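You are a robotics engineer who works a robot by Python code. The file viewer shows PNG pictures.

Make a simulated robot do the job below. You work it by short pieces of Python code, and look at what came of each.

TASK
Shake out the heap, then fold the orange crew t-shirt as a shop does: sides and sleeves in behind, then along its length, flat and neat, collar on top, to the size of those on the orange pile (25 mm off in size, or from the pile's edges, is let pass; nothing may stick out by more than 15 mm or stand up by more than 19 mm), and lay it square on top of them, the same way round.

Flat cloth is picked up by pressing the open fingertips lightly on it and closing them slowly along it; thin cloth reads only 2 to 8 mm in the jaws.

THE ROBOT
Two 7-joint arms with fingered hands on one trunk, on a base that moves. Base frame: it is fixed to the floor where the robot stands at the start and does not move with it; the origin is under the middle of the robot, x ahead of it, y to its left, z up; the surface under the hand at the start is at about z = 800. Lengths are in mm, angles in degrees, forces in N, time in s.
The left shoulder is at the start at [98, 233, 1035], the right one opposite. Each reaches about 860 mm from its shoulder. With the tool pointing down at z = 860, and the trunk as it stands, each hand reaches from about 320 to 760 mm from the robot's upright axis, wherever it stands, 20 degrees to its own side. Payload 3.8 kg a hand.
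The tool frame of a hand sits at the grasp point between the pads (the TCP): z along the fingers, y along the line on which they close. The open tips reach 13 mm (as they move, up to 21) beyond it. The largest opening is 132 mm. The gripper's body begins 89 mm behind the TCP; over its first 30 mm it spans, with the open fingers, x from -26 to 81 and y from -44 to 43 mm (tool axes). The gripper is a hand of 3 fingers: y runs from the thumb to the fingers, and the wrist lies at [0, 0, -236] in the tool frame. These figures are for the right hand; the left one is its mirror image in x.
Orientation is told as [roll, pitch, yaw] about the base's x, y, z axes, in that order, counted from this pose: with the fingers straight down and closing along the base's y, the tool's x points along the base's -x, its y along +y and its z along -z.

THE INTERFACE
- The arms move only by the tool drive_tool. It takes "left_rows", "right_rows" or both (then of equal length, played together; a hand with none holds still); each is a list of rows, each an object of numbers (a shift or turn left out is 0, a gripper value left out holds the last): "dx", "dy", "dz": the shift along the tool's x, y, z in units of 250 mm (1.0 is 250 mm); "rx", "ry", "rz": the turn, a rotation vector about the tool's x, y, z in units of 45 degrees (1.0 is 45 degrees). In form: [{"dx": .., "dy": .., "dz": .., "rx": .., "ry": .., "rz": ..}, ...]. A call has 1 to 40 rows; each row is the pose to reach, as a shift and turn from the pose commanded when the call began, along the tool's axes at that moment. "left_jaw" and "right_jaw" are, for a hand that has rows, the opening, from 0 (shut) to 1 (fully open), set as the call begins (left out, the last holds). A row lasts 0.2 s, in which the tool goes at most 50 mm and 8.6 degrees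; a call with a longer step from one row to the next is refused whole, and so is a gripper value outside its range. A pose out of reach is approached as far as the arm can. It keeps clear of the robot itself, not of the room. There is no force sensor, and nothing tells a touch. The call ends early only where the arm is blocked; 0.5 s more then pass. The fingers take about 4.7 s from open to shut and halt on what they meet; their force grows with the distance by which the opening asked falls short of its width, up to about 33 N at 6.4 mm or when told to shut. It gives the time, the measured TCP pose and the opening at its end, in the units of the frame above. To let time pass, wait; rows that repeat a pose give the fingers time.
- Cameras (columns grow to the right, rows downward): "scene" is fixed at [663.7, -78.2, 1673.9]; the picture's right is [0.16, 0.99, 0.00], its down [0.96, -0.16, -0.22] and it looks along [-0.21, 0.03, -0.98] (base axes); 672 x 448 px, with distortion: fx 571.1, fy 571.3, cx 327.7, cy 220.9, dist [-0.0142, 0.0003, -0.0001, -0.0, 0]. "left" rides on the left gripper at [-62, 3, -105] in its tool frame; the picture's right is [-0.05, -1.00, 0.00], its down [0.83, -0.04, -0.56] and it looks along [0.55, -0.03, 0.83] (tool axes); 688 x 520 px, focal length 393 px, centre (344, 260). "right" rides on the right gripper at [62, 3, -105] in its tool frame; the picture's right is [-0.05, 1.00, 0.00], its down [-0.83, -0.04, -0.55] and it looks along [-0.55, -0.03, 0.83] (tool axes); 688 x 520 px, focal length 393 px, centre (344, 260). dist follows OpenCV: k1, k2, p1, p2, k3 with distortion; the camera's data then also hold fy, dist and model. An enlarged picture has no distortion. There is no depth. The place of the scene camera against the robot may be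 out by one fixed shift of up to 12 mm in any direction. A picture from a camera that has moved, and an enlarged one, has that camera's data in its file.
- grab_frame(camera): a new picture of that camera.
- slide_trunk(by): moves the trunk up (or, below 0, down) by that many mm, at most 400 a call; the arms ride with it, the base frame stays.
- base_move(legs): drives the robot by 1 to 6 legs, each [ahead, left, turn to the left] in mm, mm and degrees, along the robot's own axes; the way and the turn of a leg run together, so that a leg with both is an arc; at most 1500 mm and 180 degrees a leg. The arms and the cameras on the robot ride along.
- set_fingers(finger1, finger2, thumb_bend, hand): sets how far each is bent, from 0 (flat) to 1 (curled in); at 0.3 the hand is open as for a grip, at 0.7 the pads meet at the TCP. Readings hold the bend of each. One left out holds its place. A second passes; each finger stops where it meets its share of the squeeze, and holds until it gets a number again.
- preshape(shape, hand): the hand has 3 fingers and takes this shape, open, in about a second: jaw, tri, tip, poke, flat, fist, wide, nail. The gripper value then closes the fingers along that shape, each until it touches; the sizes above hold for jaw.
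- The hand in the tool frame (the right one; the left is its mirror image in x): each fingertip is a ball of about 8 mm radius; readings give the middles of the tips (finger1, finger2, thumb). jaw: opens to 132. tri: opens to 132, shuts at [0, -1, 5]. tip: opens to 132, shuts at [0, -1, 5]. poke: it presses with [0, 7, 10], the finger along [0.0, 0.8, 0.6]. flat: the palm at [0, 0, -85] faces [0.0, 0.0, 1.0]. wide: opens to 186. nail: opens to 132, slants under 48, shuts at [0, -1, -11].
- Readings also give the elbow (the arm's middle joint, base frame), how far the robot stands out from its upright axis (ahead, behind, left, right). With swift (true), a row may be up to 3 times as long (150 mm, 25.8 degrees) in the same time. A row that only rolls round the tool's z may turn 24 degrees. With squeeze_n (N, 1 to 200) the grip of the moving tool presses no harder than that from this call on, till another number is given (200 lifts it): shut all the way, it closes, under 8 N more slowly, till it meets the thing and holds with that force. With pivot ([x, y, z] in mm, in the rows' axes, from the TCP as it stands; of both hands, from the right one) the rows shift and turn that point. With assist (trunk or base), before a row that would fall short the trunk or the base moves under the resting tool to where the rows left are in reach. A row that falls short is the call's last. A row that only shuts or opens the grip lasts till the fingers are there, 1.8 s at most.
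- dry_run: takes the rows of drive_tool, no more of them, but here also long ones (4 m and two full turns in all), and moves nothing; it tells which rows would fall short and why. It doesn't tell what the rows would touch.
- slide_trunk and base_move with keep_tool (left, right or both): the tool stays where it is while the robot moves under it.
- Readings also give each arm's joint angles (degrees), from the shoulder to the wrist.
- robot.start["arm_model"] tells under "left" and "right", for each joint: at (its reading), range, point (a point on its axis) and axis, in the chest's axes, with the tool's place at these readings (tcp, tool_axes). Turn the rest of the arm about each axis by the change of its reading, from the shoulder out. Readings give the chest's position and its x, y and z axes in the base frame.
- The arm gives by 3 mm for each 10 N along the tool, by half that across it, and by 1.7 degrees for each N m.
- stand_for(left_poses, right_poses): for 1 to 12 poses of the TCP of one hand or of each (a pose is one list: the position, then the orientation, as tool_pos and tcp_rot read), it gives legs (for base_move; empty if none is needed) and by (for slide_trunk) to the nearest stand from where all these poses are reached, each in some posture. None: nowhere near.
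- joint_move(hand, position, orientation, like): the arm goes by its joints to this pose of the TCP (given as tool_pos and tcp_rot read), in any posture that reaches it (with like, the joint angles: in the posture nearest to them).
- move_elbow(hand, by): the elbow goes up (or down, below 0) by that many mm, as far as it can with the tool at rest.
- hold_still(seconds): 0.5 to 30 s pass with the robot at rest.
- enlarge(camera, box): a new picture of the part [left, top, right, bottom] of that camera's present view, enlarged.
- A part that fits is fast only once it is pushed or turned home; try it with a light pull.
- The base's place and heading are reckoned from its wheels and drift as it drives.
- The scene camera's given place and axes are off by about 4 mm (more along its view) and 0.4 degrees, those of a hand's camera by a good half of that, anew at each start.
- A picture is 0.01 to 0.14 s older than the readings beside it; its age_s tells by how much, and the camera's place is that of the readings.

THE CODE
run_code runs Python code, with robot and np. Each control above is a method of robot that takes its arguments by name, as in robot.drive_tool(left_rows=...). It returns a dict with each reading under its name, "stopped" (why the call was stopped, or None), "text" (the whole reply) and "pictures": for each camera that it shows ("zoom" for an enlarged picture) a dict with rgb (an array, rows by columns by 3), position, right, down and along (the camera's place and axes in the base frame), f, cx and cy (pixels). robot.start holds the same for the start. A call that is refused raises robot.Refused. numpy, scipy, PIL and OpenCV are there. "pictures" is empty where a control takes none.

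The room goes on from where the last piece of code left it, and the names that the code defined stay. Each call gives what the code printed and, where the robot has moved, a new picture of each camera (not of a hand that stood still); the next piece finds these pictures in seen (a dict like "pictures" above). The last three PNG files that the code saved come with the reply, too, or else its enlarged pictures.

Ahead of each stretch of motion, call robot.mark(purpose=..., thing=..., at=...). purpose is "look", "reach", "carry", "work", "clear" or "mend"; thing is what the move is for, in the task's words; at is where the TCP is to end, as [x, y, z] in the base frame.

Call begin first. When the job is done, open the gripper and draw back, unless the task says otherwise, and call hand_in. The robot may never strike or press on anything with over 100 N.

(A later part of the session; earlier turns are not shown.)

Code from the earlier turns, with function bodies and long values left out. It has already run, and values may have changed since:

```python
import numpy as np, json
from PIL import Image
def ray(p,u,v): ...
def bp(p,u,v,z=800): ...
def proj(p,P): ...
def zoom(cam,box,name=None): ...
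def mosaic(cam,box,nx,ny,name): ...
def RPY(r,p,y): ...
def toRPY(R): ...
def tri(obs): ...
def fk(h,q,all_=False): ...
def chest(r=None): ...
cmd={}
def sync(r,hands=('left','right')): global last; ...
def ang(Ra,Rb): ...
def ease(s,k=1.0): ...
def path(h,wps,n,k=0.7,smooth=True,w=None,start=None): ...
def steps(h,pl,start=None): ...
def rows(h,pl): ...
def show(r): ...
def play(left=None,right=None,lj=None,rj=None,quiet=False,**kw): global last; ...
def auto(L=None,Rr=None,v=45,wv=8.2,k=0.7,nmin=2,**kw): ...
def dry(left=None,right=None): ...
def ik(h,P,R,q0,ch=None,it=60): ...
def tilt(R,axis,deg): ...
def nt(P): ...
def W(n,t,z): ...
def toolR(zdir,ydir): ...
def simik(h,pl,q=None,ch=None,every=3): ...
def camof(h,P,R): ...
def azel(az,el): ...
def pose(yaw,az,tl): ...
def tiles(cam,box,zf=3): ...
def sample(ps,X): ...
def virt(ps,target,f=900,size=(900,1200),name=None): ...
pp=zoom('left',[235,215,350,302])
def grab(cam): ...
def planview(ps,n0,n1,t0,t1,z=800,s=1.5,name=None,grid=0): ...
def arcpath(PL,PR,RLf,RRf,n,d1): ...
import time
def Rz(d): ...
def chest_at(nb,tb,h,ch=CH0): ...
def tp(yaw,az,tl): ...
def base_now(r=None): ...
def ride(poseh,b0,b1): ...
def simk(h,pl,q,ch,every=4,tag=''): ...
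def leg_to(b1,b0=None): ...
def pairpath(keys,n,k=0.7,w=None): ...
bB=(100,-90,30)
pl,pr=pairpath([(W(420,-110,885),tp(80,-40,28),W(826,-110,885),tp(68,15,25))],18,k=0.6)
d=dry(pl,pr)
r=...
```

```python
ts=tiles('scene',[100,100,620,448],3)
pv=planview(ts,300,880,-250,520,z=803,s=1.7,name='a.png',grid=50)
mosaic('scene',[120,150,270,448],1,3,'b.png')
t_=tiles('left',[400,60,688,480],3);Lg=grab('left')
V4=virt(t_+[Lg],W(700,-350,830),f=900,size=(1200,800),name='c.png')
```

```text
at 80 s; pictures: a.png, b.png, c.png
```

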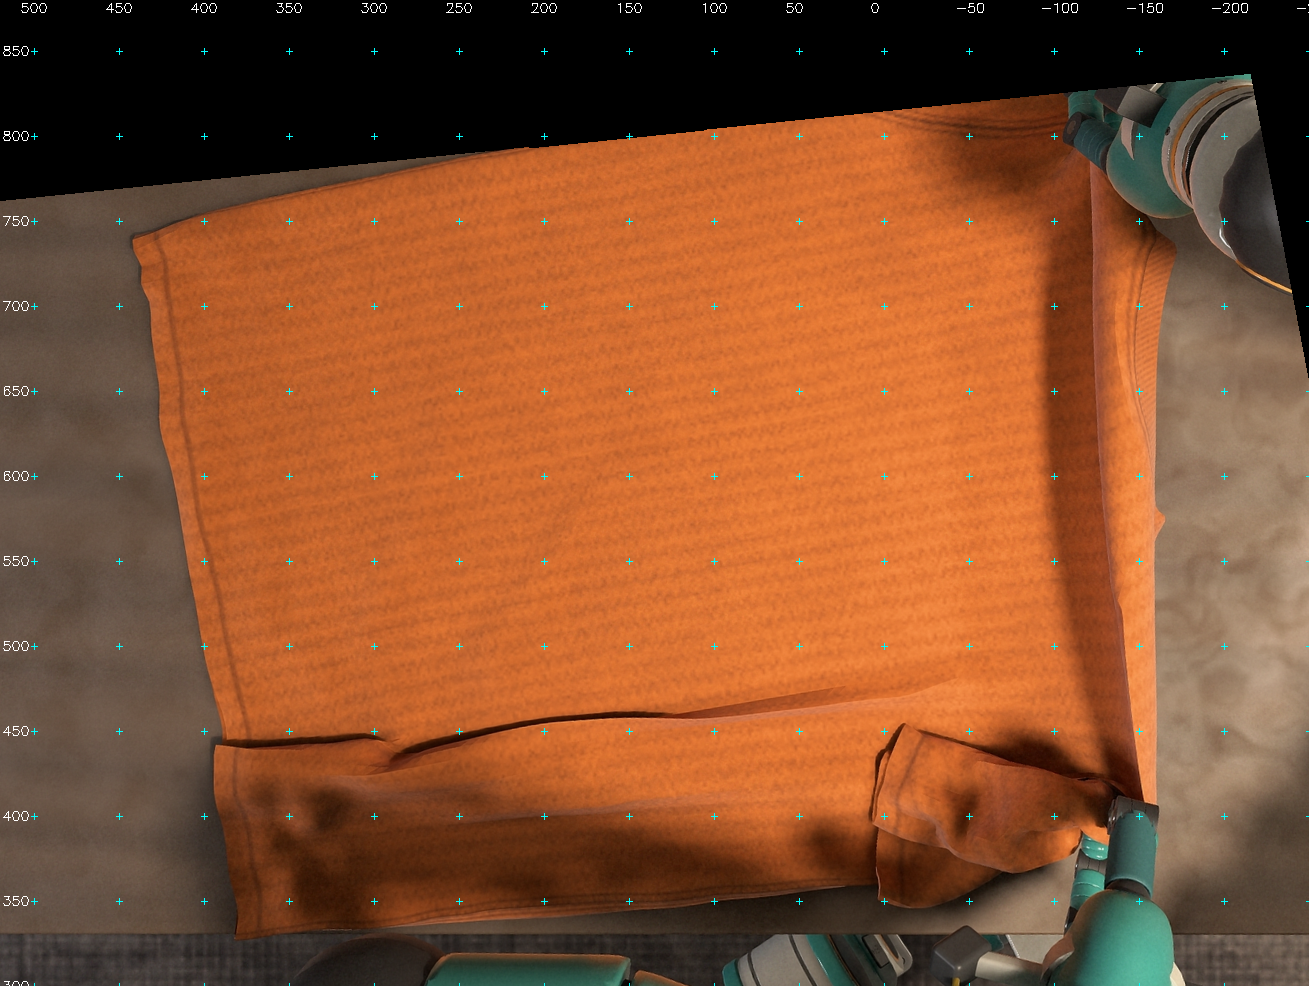

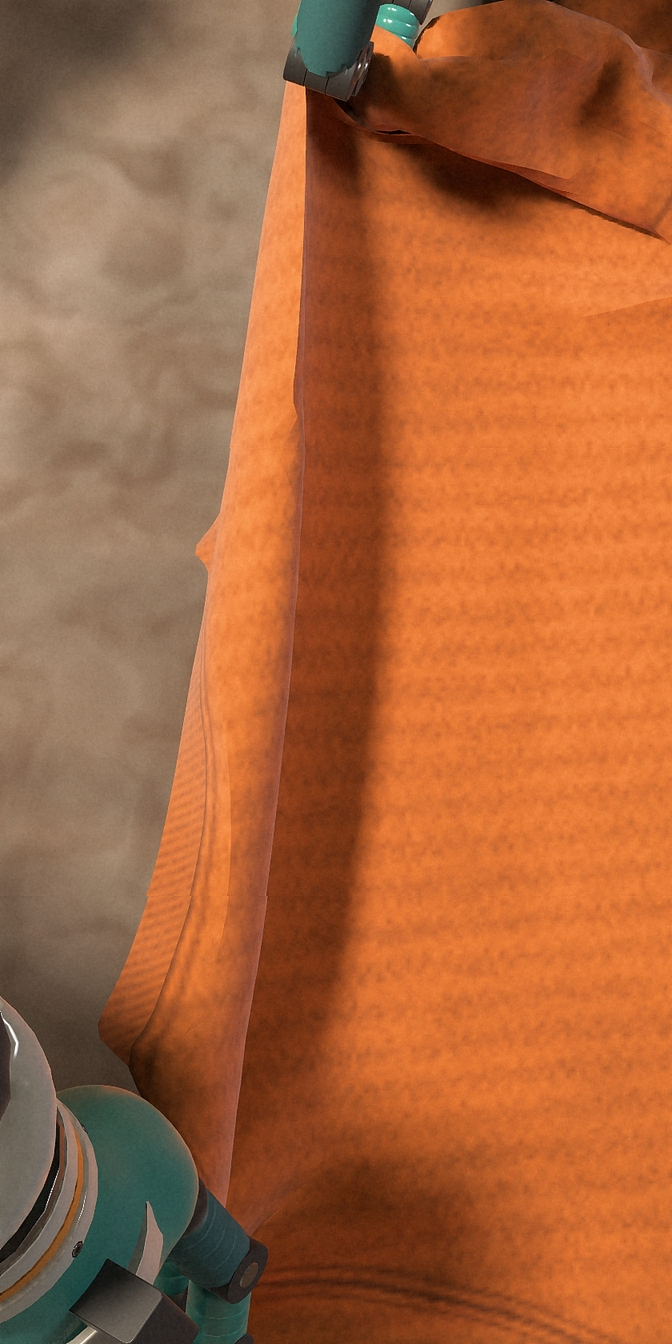

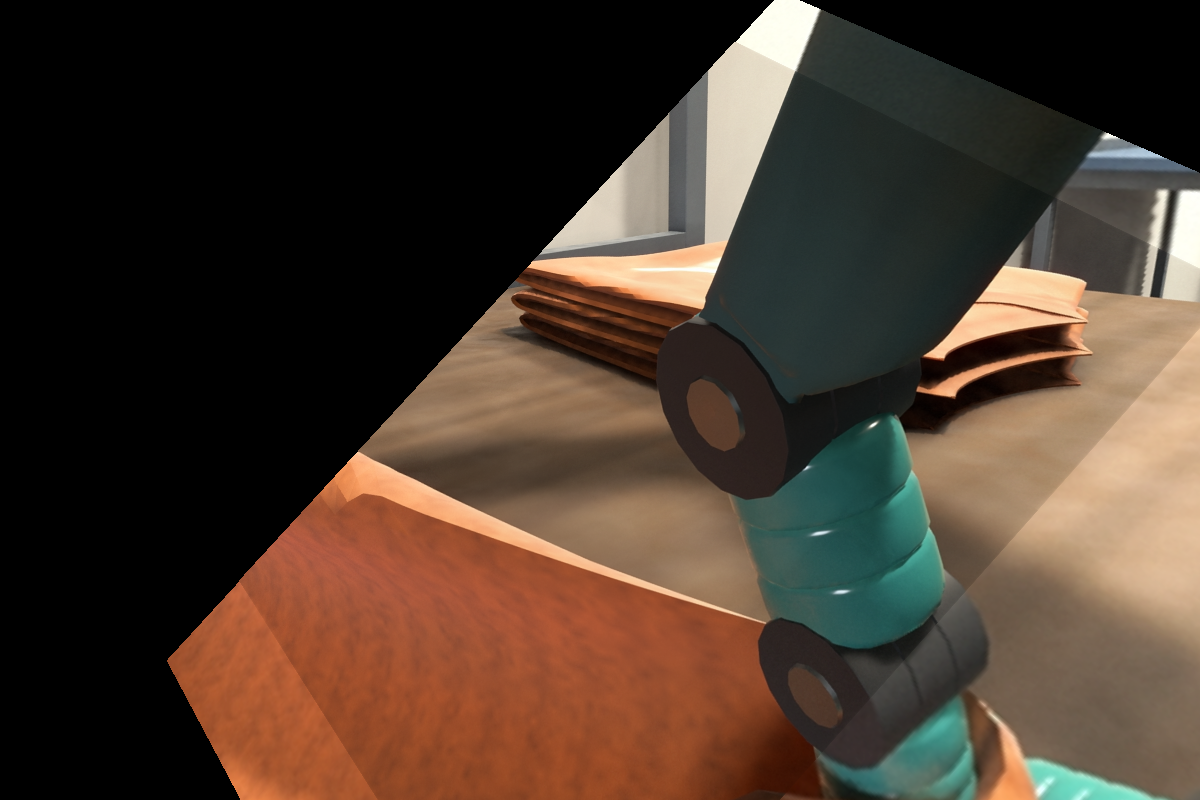

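```python
pl,pr=pairpath([(W(420,-108,845),tp(80,-40,22),W(826,-108,845),tp(68,15,20)),(W(420,-125,820),tp(80,-40,20),W(826,-125,820),tp(68,15,18))],8,k=0.5)
r=play(pl,pr)
mosaic('scene',[100,130,300,448],1,2,'b.png');
```

```text
t 82.1 stopped None
  left [373.6, -229.1, 822.1] [-18.0, 10.0, 63.5] w 0.0 q [121.5, 13.1, -71.7, 119.8, 72.1, -84.8, -86.9]
  right [765.1, -334.1, 822.5] [-14.5, -11.1, 54.5] w 0.0 q [93.5, 85.8, -57.5, 95.9, -99.7, 78.2, 86.8]
at 83 s; pictures: scene, right, left, b.png
```

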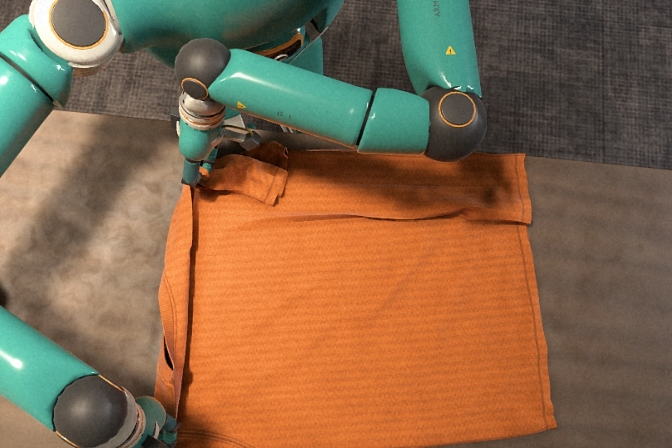

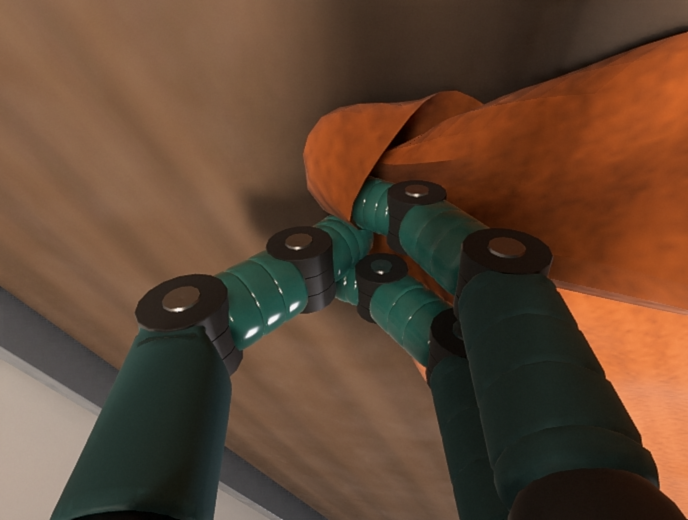

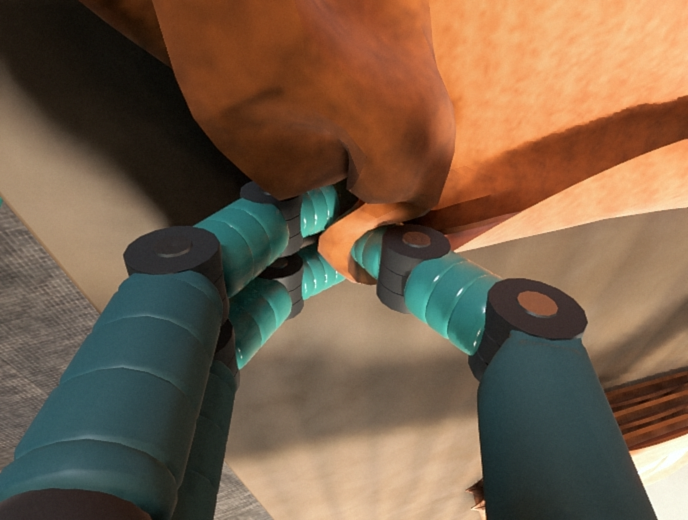

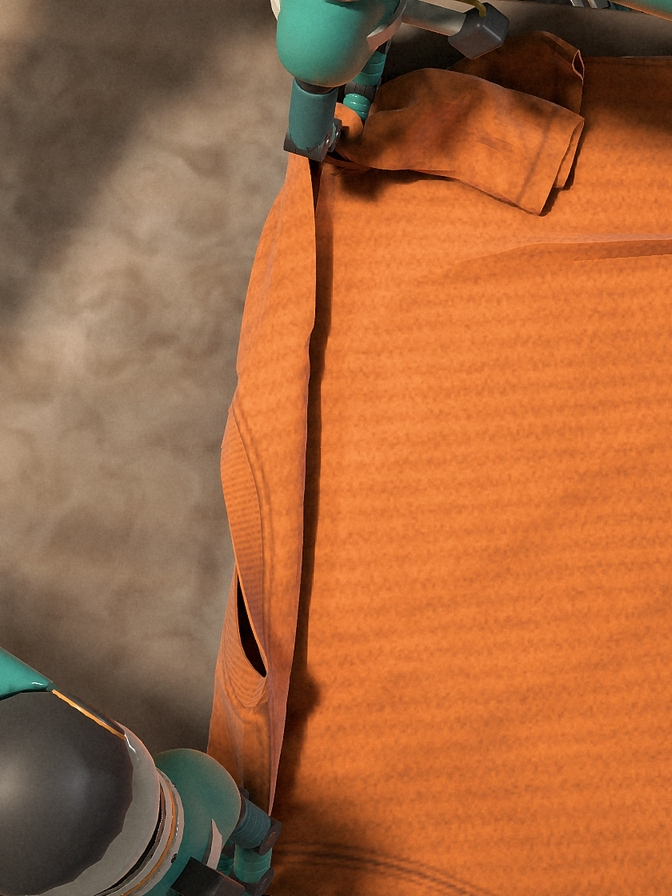

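```python
pl,pr=pairpath([(W(420,-190,826),tp(80,-40,20),W(826,-185,826),tp(68,15,18))],7,k=0.5)
robot.mark(purpose='work',thing='orange crew t-shirt: draw it flat',at=pr[-1][0].tolist())
r=play(pl,pr)
mosaic('scene',[70,130,270,448],1,2,'b.png');
```

```text
t 84.6 stopped None
  left [356.5, -292.8, 826.3] [-17.3, 9.7, 63.7] w 0.0 q [125.5, 1.7, -71.3, 108.8, 72.6, -85.1, -85.8]
  right [748.8, -392.8, 827.0] [-14.5, -10.8, 54.4] w 0.0 q [88.5, 95.1, -56.0, 98.4, -94.9, 73.9, 81.1]
at 85 s; pictures: scene, right, left, b.png
```

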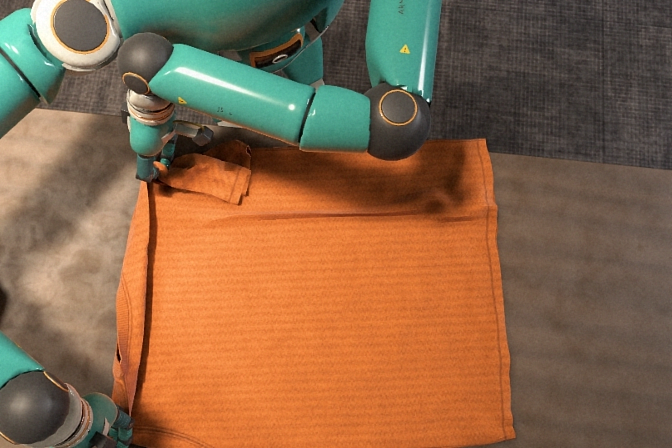

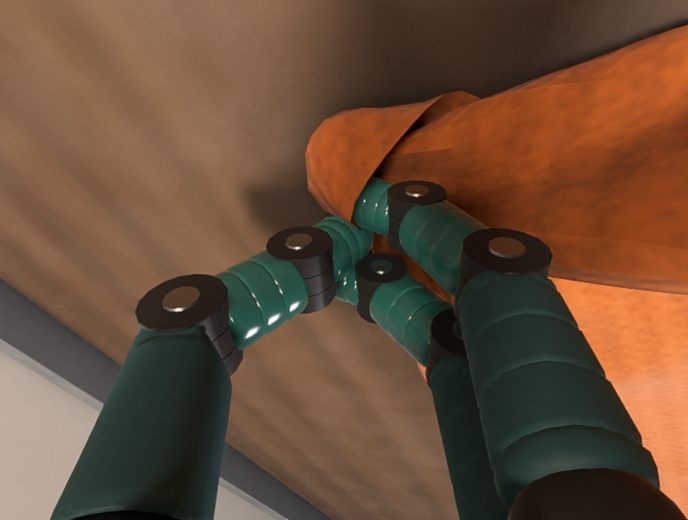

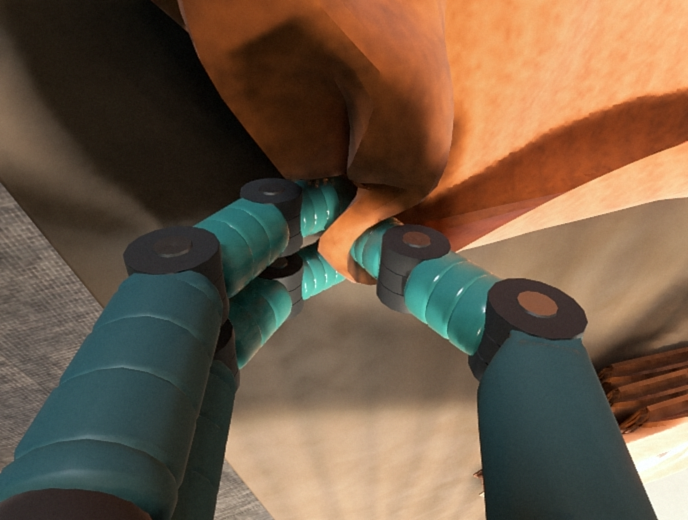

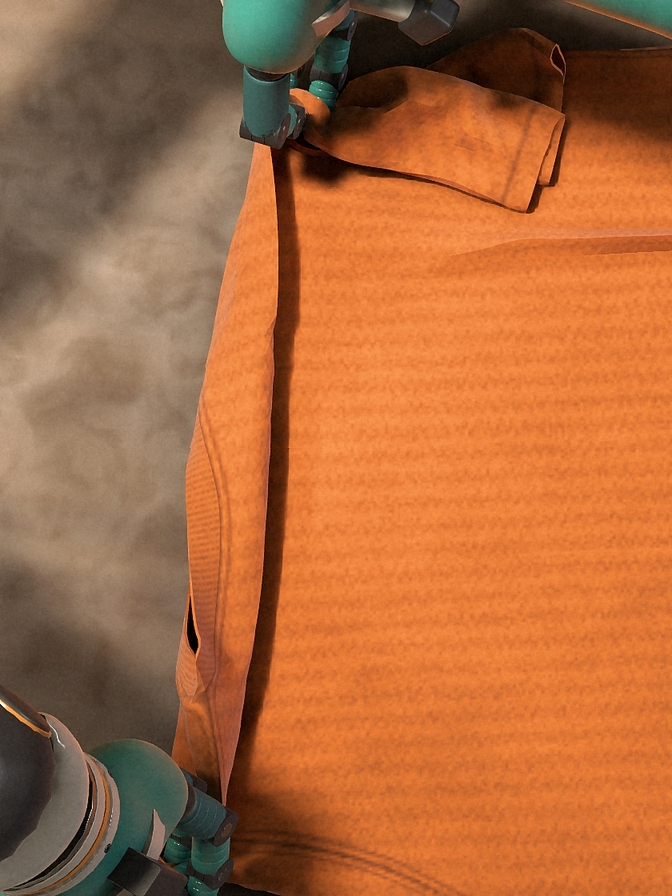

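```python
robot.mark(purpose='clear',thing='orange crew t-shirt',at=W(800,-150,1040).tolist())
hold=lambda h,n:[cmd[h]]*n
pl=hold('left',4)+path('left',[(W(422,-190,880),tp(80,-40,18)),(W(500,-130,1030),tp(95,-20,10))],12)
pr=hold('right',4)+path('right',[(W(826,-185,880),tp(68,15,18)),(W(830,-130,1050),tp(85,30,18))],12)
d=dry(pl,pr)
if 'every row' in d['text']: r=play(pl,pr,lj=55,rj=55)
```

```text
every row is in reach
left fingertips at the last pose, as now bent (base frame): [[449.0, -244.0, 1023.0], [445.0, -267.0, 1024.0], [458.0, -257.0, 1027.0]]
right fingertips at the last pose, as now bent (base frame): [[761.0, -350.0, 1041.0], [778.0, -333.0, 1053.0], [767.0, -341.0, 1049.0]]
t 89.1 stopped None
  left [449.2, -255.1, 1030.1] [-9.0, 4.3, 79.3] w 55.9 q [146.5, 7.9, -55.0, 77.0, 99.1, -103.1, -99.7]
  right [767.3, -341.3, 1050.0] [-14.8, -10.2, 71.2] w 54.8 q [119.7, 81.8, -50.4, 76.0, -92.4, 106.2, 57.7]
at 89 s; pictures: scene, right, left
```

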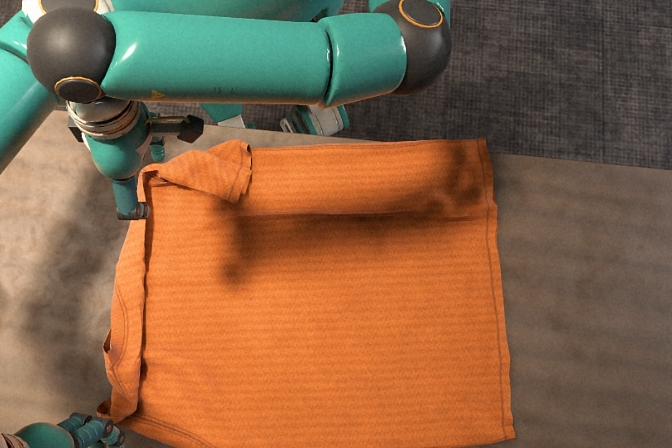

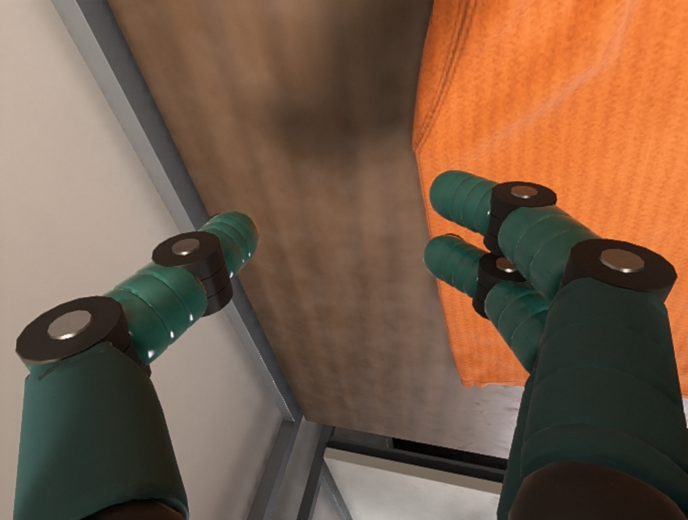

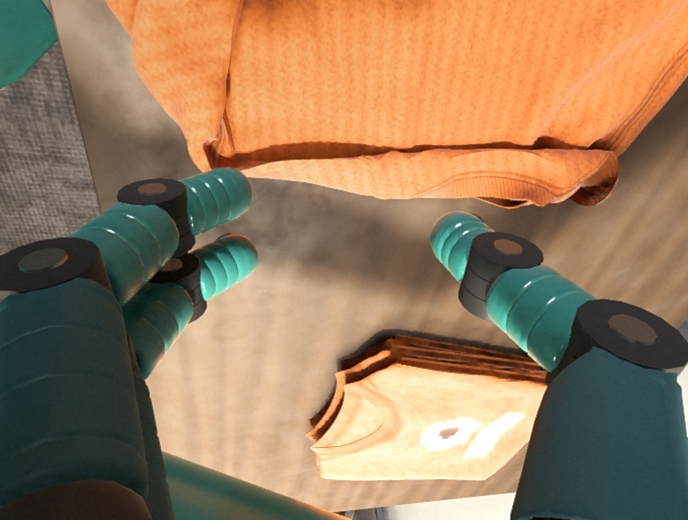

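```python
time.sleep(1)
ts=tiles('scene',[70,100,560,448],3)
tl5=tiles('left',[280,310,580,500],5);L5=grab('left')
tl5b=tiles('left',[90,0,688,230],3)
tr5=tiles('right',[380,0,688,420],3);R5=grab('right')
pv=planview(ts,290,900,-300,420,z=803,s=1.8,name='a.png',grid=50)
pv2=planview(tl5,450,950,-750,-280,z=860,s=2.2,name='b.png',grid=50)
a=planview(tl5b,290,920,-320,0,z=803,s=1.6,grid=50)['im'];b=planview(tr5,290,920,-150,420,z=803,s=1.6,grid=50)['im']
Image.fromarray(np.hstack([b,a])).save('c.png')
```

```text
at 89 s; pictures: a.png, b.png, c.png
```

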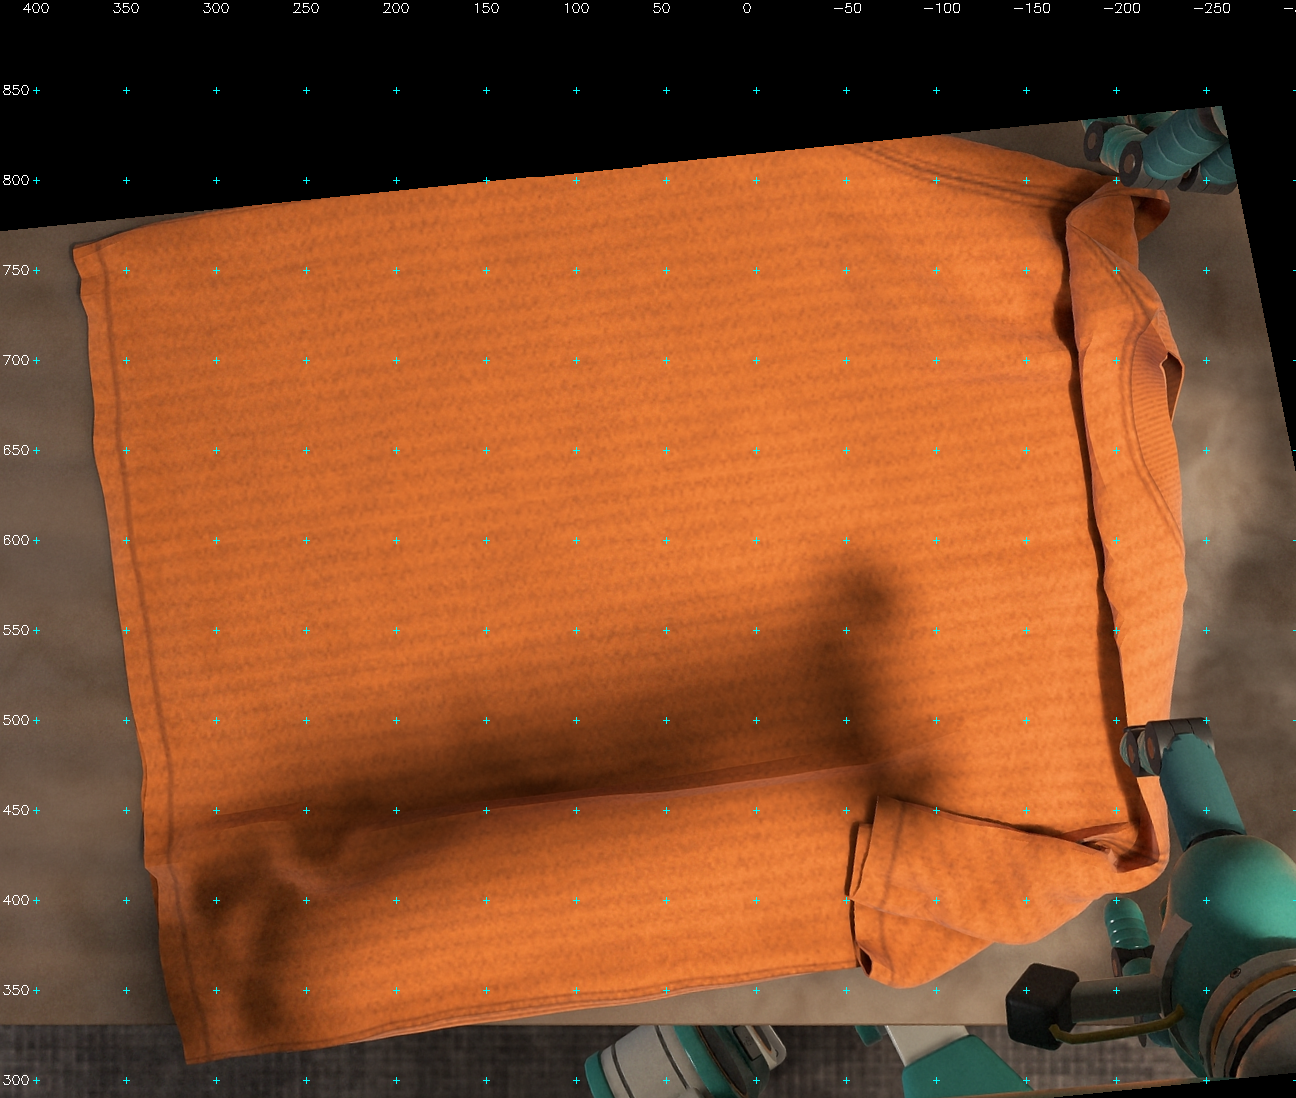

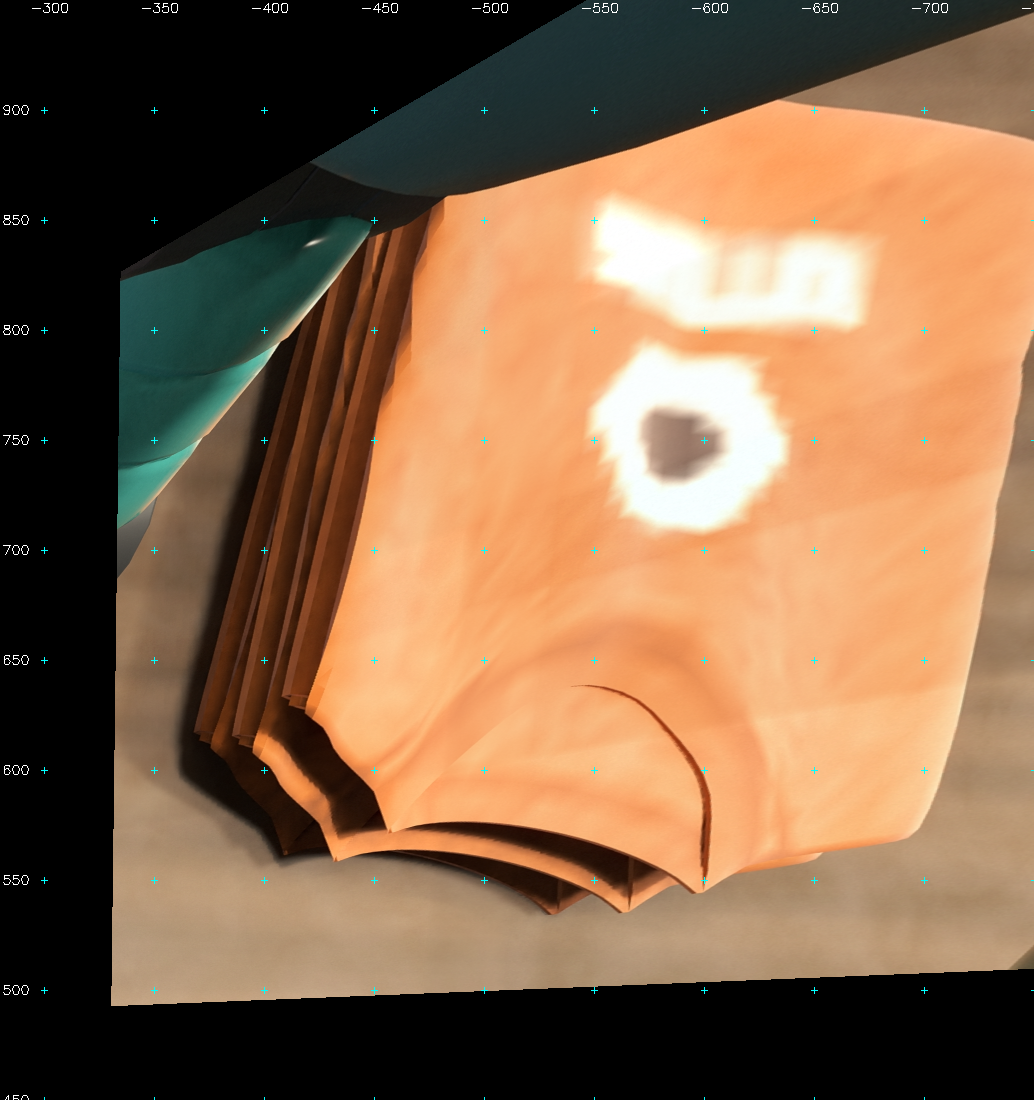

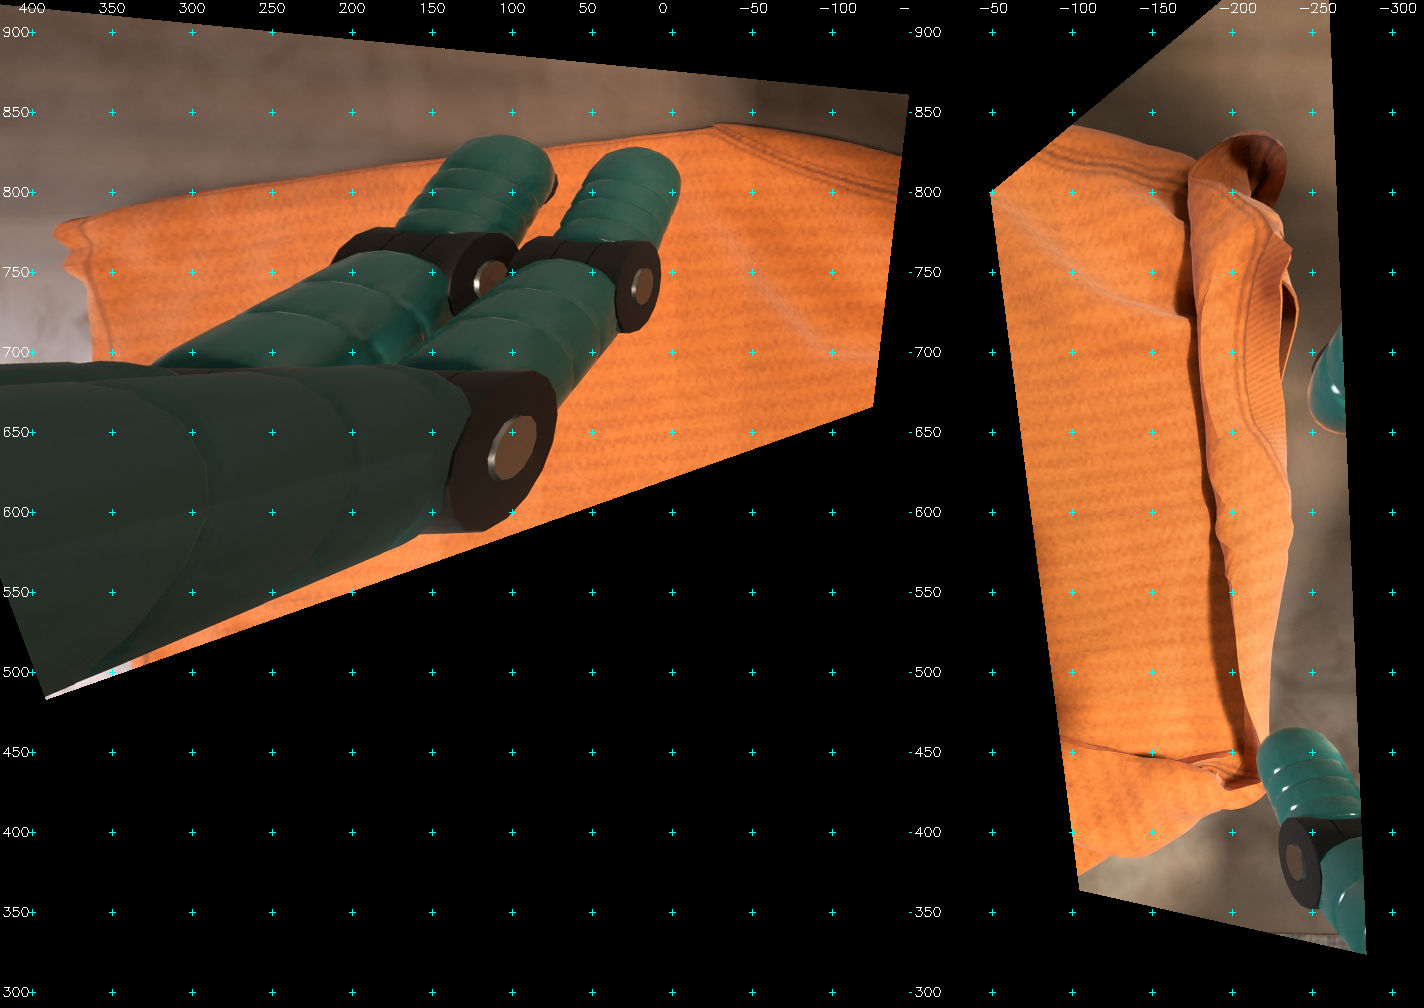

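```python
Vp=virt([pp],bp(pp,344,260,830),f=2400,size=(800,800))
def planobs(ps,n,t,z):
    p=ps[0];u=proj(p,W(n,t,z));return (p,u[0],u[1])
for nm,uv,pn in[('top L tip',(325,461),(572,-457)),('top R tip',(427,391),(544,-597)),('mid L',(340,501),(559,-432)),('mid R',(437,428),(535,-564)),('bot R',(430,465),(534,-532))]:
    X,e=tri([(Vp,*uv),planobs(tl5,*pn,860)]);print(nm,nt(X),e)
t6=tiles('scene',[85,130,260,448],6)
planview(t6,330,850,-280,-30,z=810,s=2.8,name='a.png',grid=50)
t7=tiles('left',[400,90,660,230],6)
virt(t7,W(740,-210,815),f=2600,size=(1300,800),name='b.png')
t8=tiles('left',[100,0,400,220],4)
virt(t8,W(450,-170,815),f=1500,size=(1200,800),name='c.png');
```

```text
top L tip [ 591.  -560.9  789.2] [6.329373417183349, 6.3293734171833425]
top R tip [ 563.6 -772.6  772.6] [2.8893456348632127, 2.889345634863145]
mid L [ 582.  -557.8  769. ] [5.348674970821643, 5.348674970821538]
mid R [ 556.8 -769.3  751.1] [2.547253525332694, 2.5472535253329163]
bot R [ 559.7 -759.5  731. ] [2.620893329008677, 2.6208933290087715]
at 89 s; pictures: a.png, b.png, c.png
```

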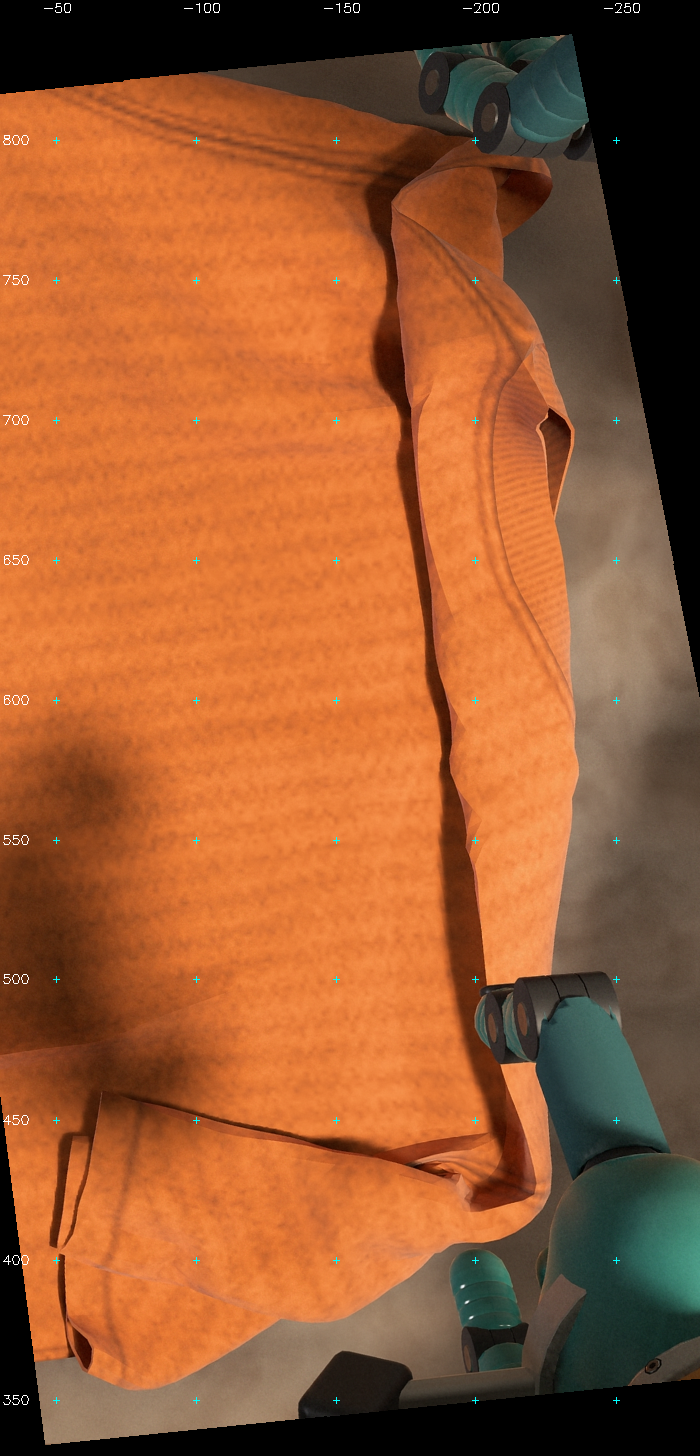

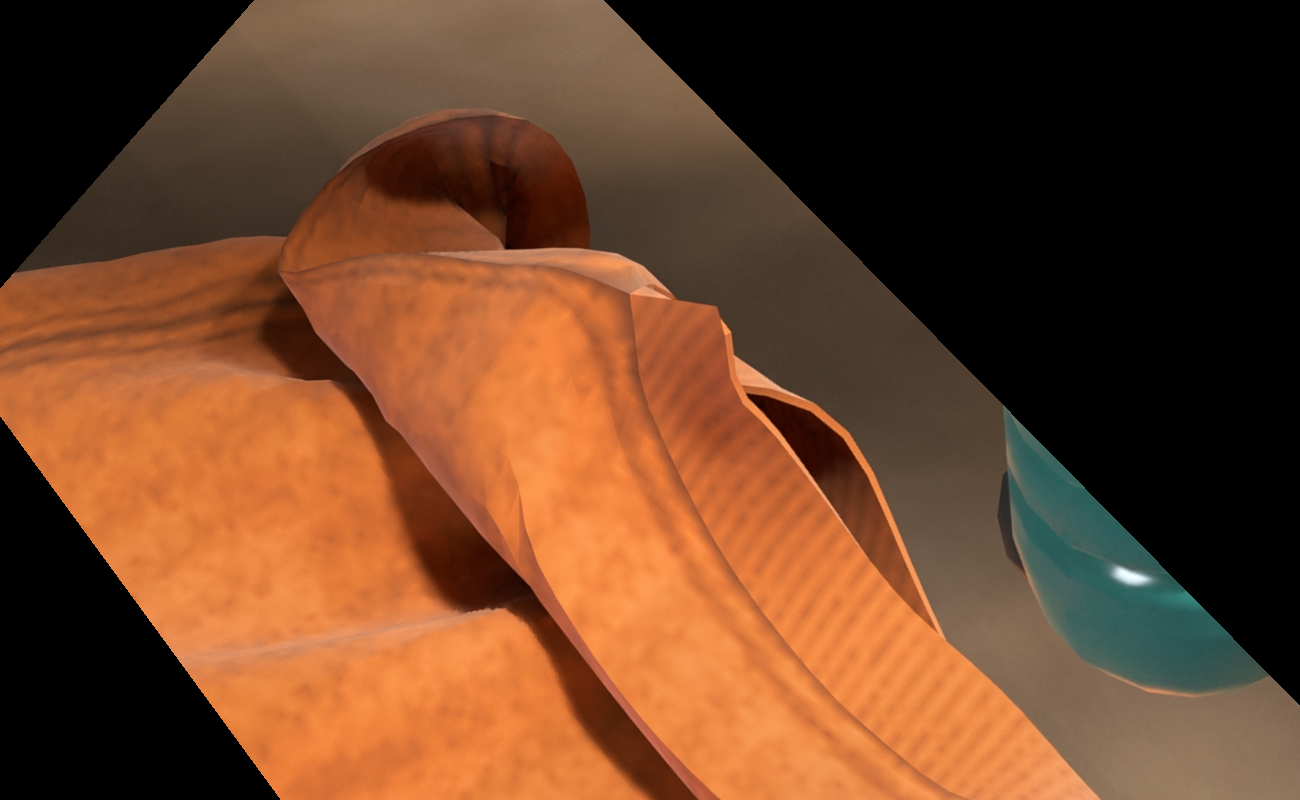

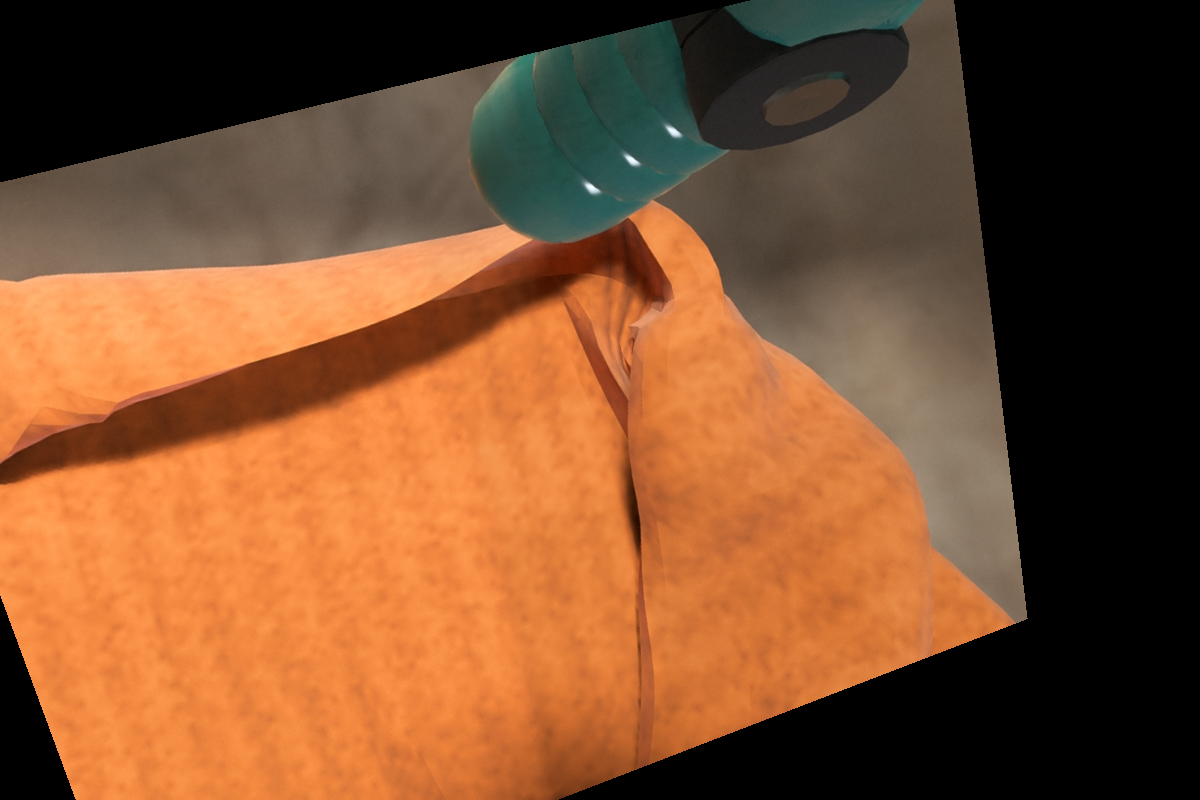

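```python
print('rim top',tri([planobs(t6,795,-208,810),(virt(t7,W(740,-210,815),f=2600,size=(1300,800)),465,110)]))
V7=virt(t7,W(740,-210,815),f=2600,size=(1300,800))
for nm,a,b in[('fin end',(777,-170),(279,272)),('collar tip',(726,-223),(718,307)),('rib notch',(699,-222),(746,397))]:
    X,e=tri([planobs(t6,*a,810),(V7,*b)]);print(nm,nt(X),e)
bC=(105,-280,30)
robot.mark(purpose='reach',thing='orange crew t-shirt (both shoulder tips)',at=W(795,-212,825).tolist())
r=robot.base_move(legs=[leg_to(bC)]);show(r);sync(r);print(base_now(),nt(cmd['left'][0]),nt(cmd['right'][0]))
```

```text
rim top (array([ 710.5, -397.1,  844.9]), [2.9627961392310898, 2.962796139231144])
fin end [ 772.9 -160.1  840.6] [0.38941944593962197, 0.38941944593967714]
collar tip [ 722.7 -210.3  849.8] [1.9272043095217433, 1.9272043095216058]
rib notch [ 697.1 -202.9  858.4] [1.1133954533376578, 1.1133954533376735]
t 91.3 stopped None
  left [404.3, -432.9, 1030.1] [-9.0, 4.4, 80.4] w 55.9 q [146.5, 7.9, -55.0, 77.0, 99.1, -103.1, -99.2]
  right [723.5, -516.3, 1049.6] [-14.9, -10.3, 71.7] w 54.8 q [119.7, 81.9, -50.4, 76.1, -92.4, 106.1, 57.7]
(np.float64(109.64579986811034), np.float64(-286.44330777883835), np.float64(30.57)) [ 502.9 -312.9 1030.1] [ 832.9 -310.4 1049.6]
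at 91 s; pictures: scene, right, left
```

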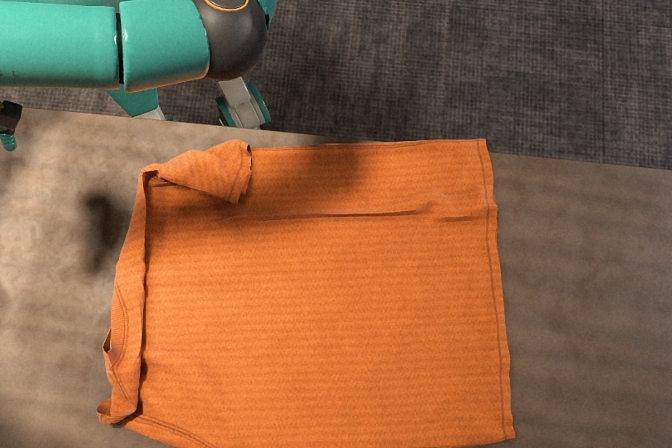

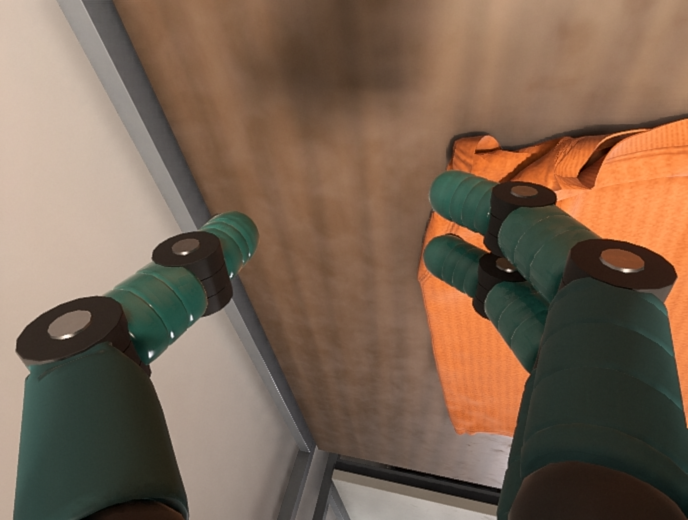

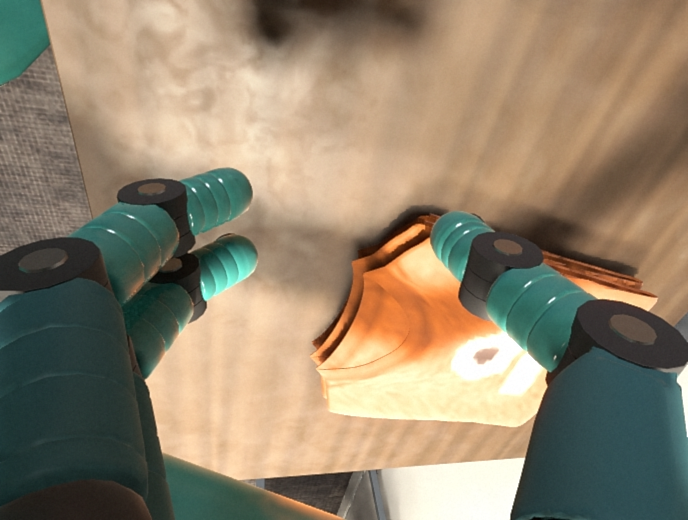

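```python
tl9=tiles('left',[290,190,680,440],4)
planview(tl9,500,1000,-800,-380,z=855,s=2.4,name='b.png',grid=50)
tr9=tiles('right',[420,100,688,200],6)
V9=virt(tr9,W(740,-215,825),f=2400,size=(1300,700),name='a.png')
ts9=tiles('scene',[85,130,260,448],6)
planview(ts9,330,850,-280,-30,z=830,s=2.8,name='c.png',grid=50);
```

```text
at 91 s; pictures: b.png, a.png, c.png
```

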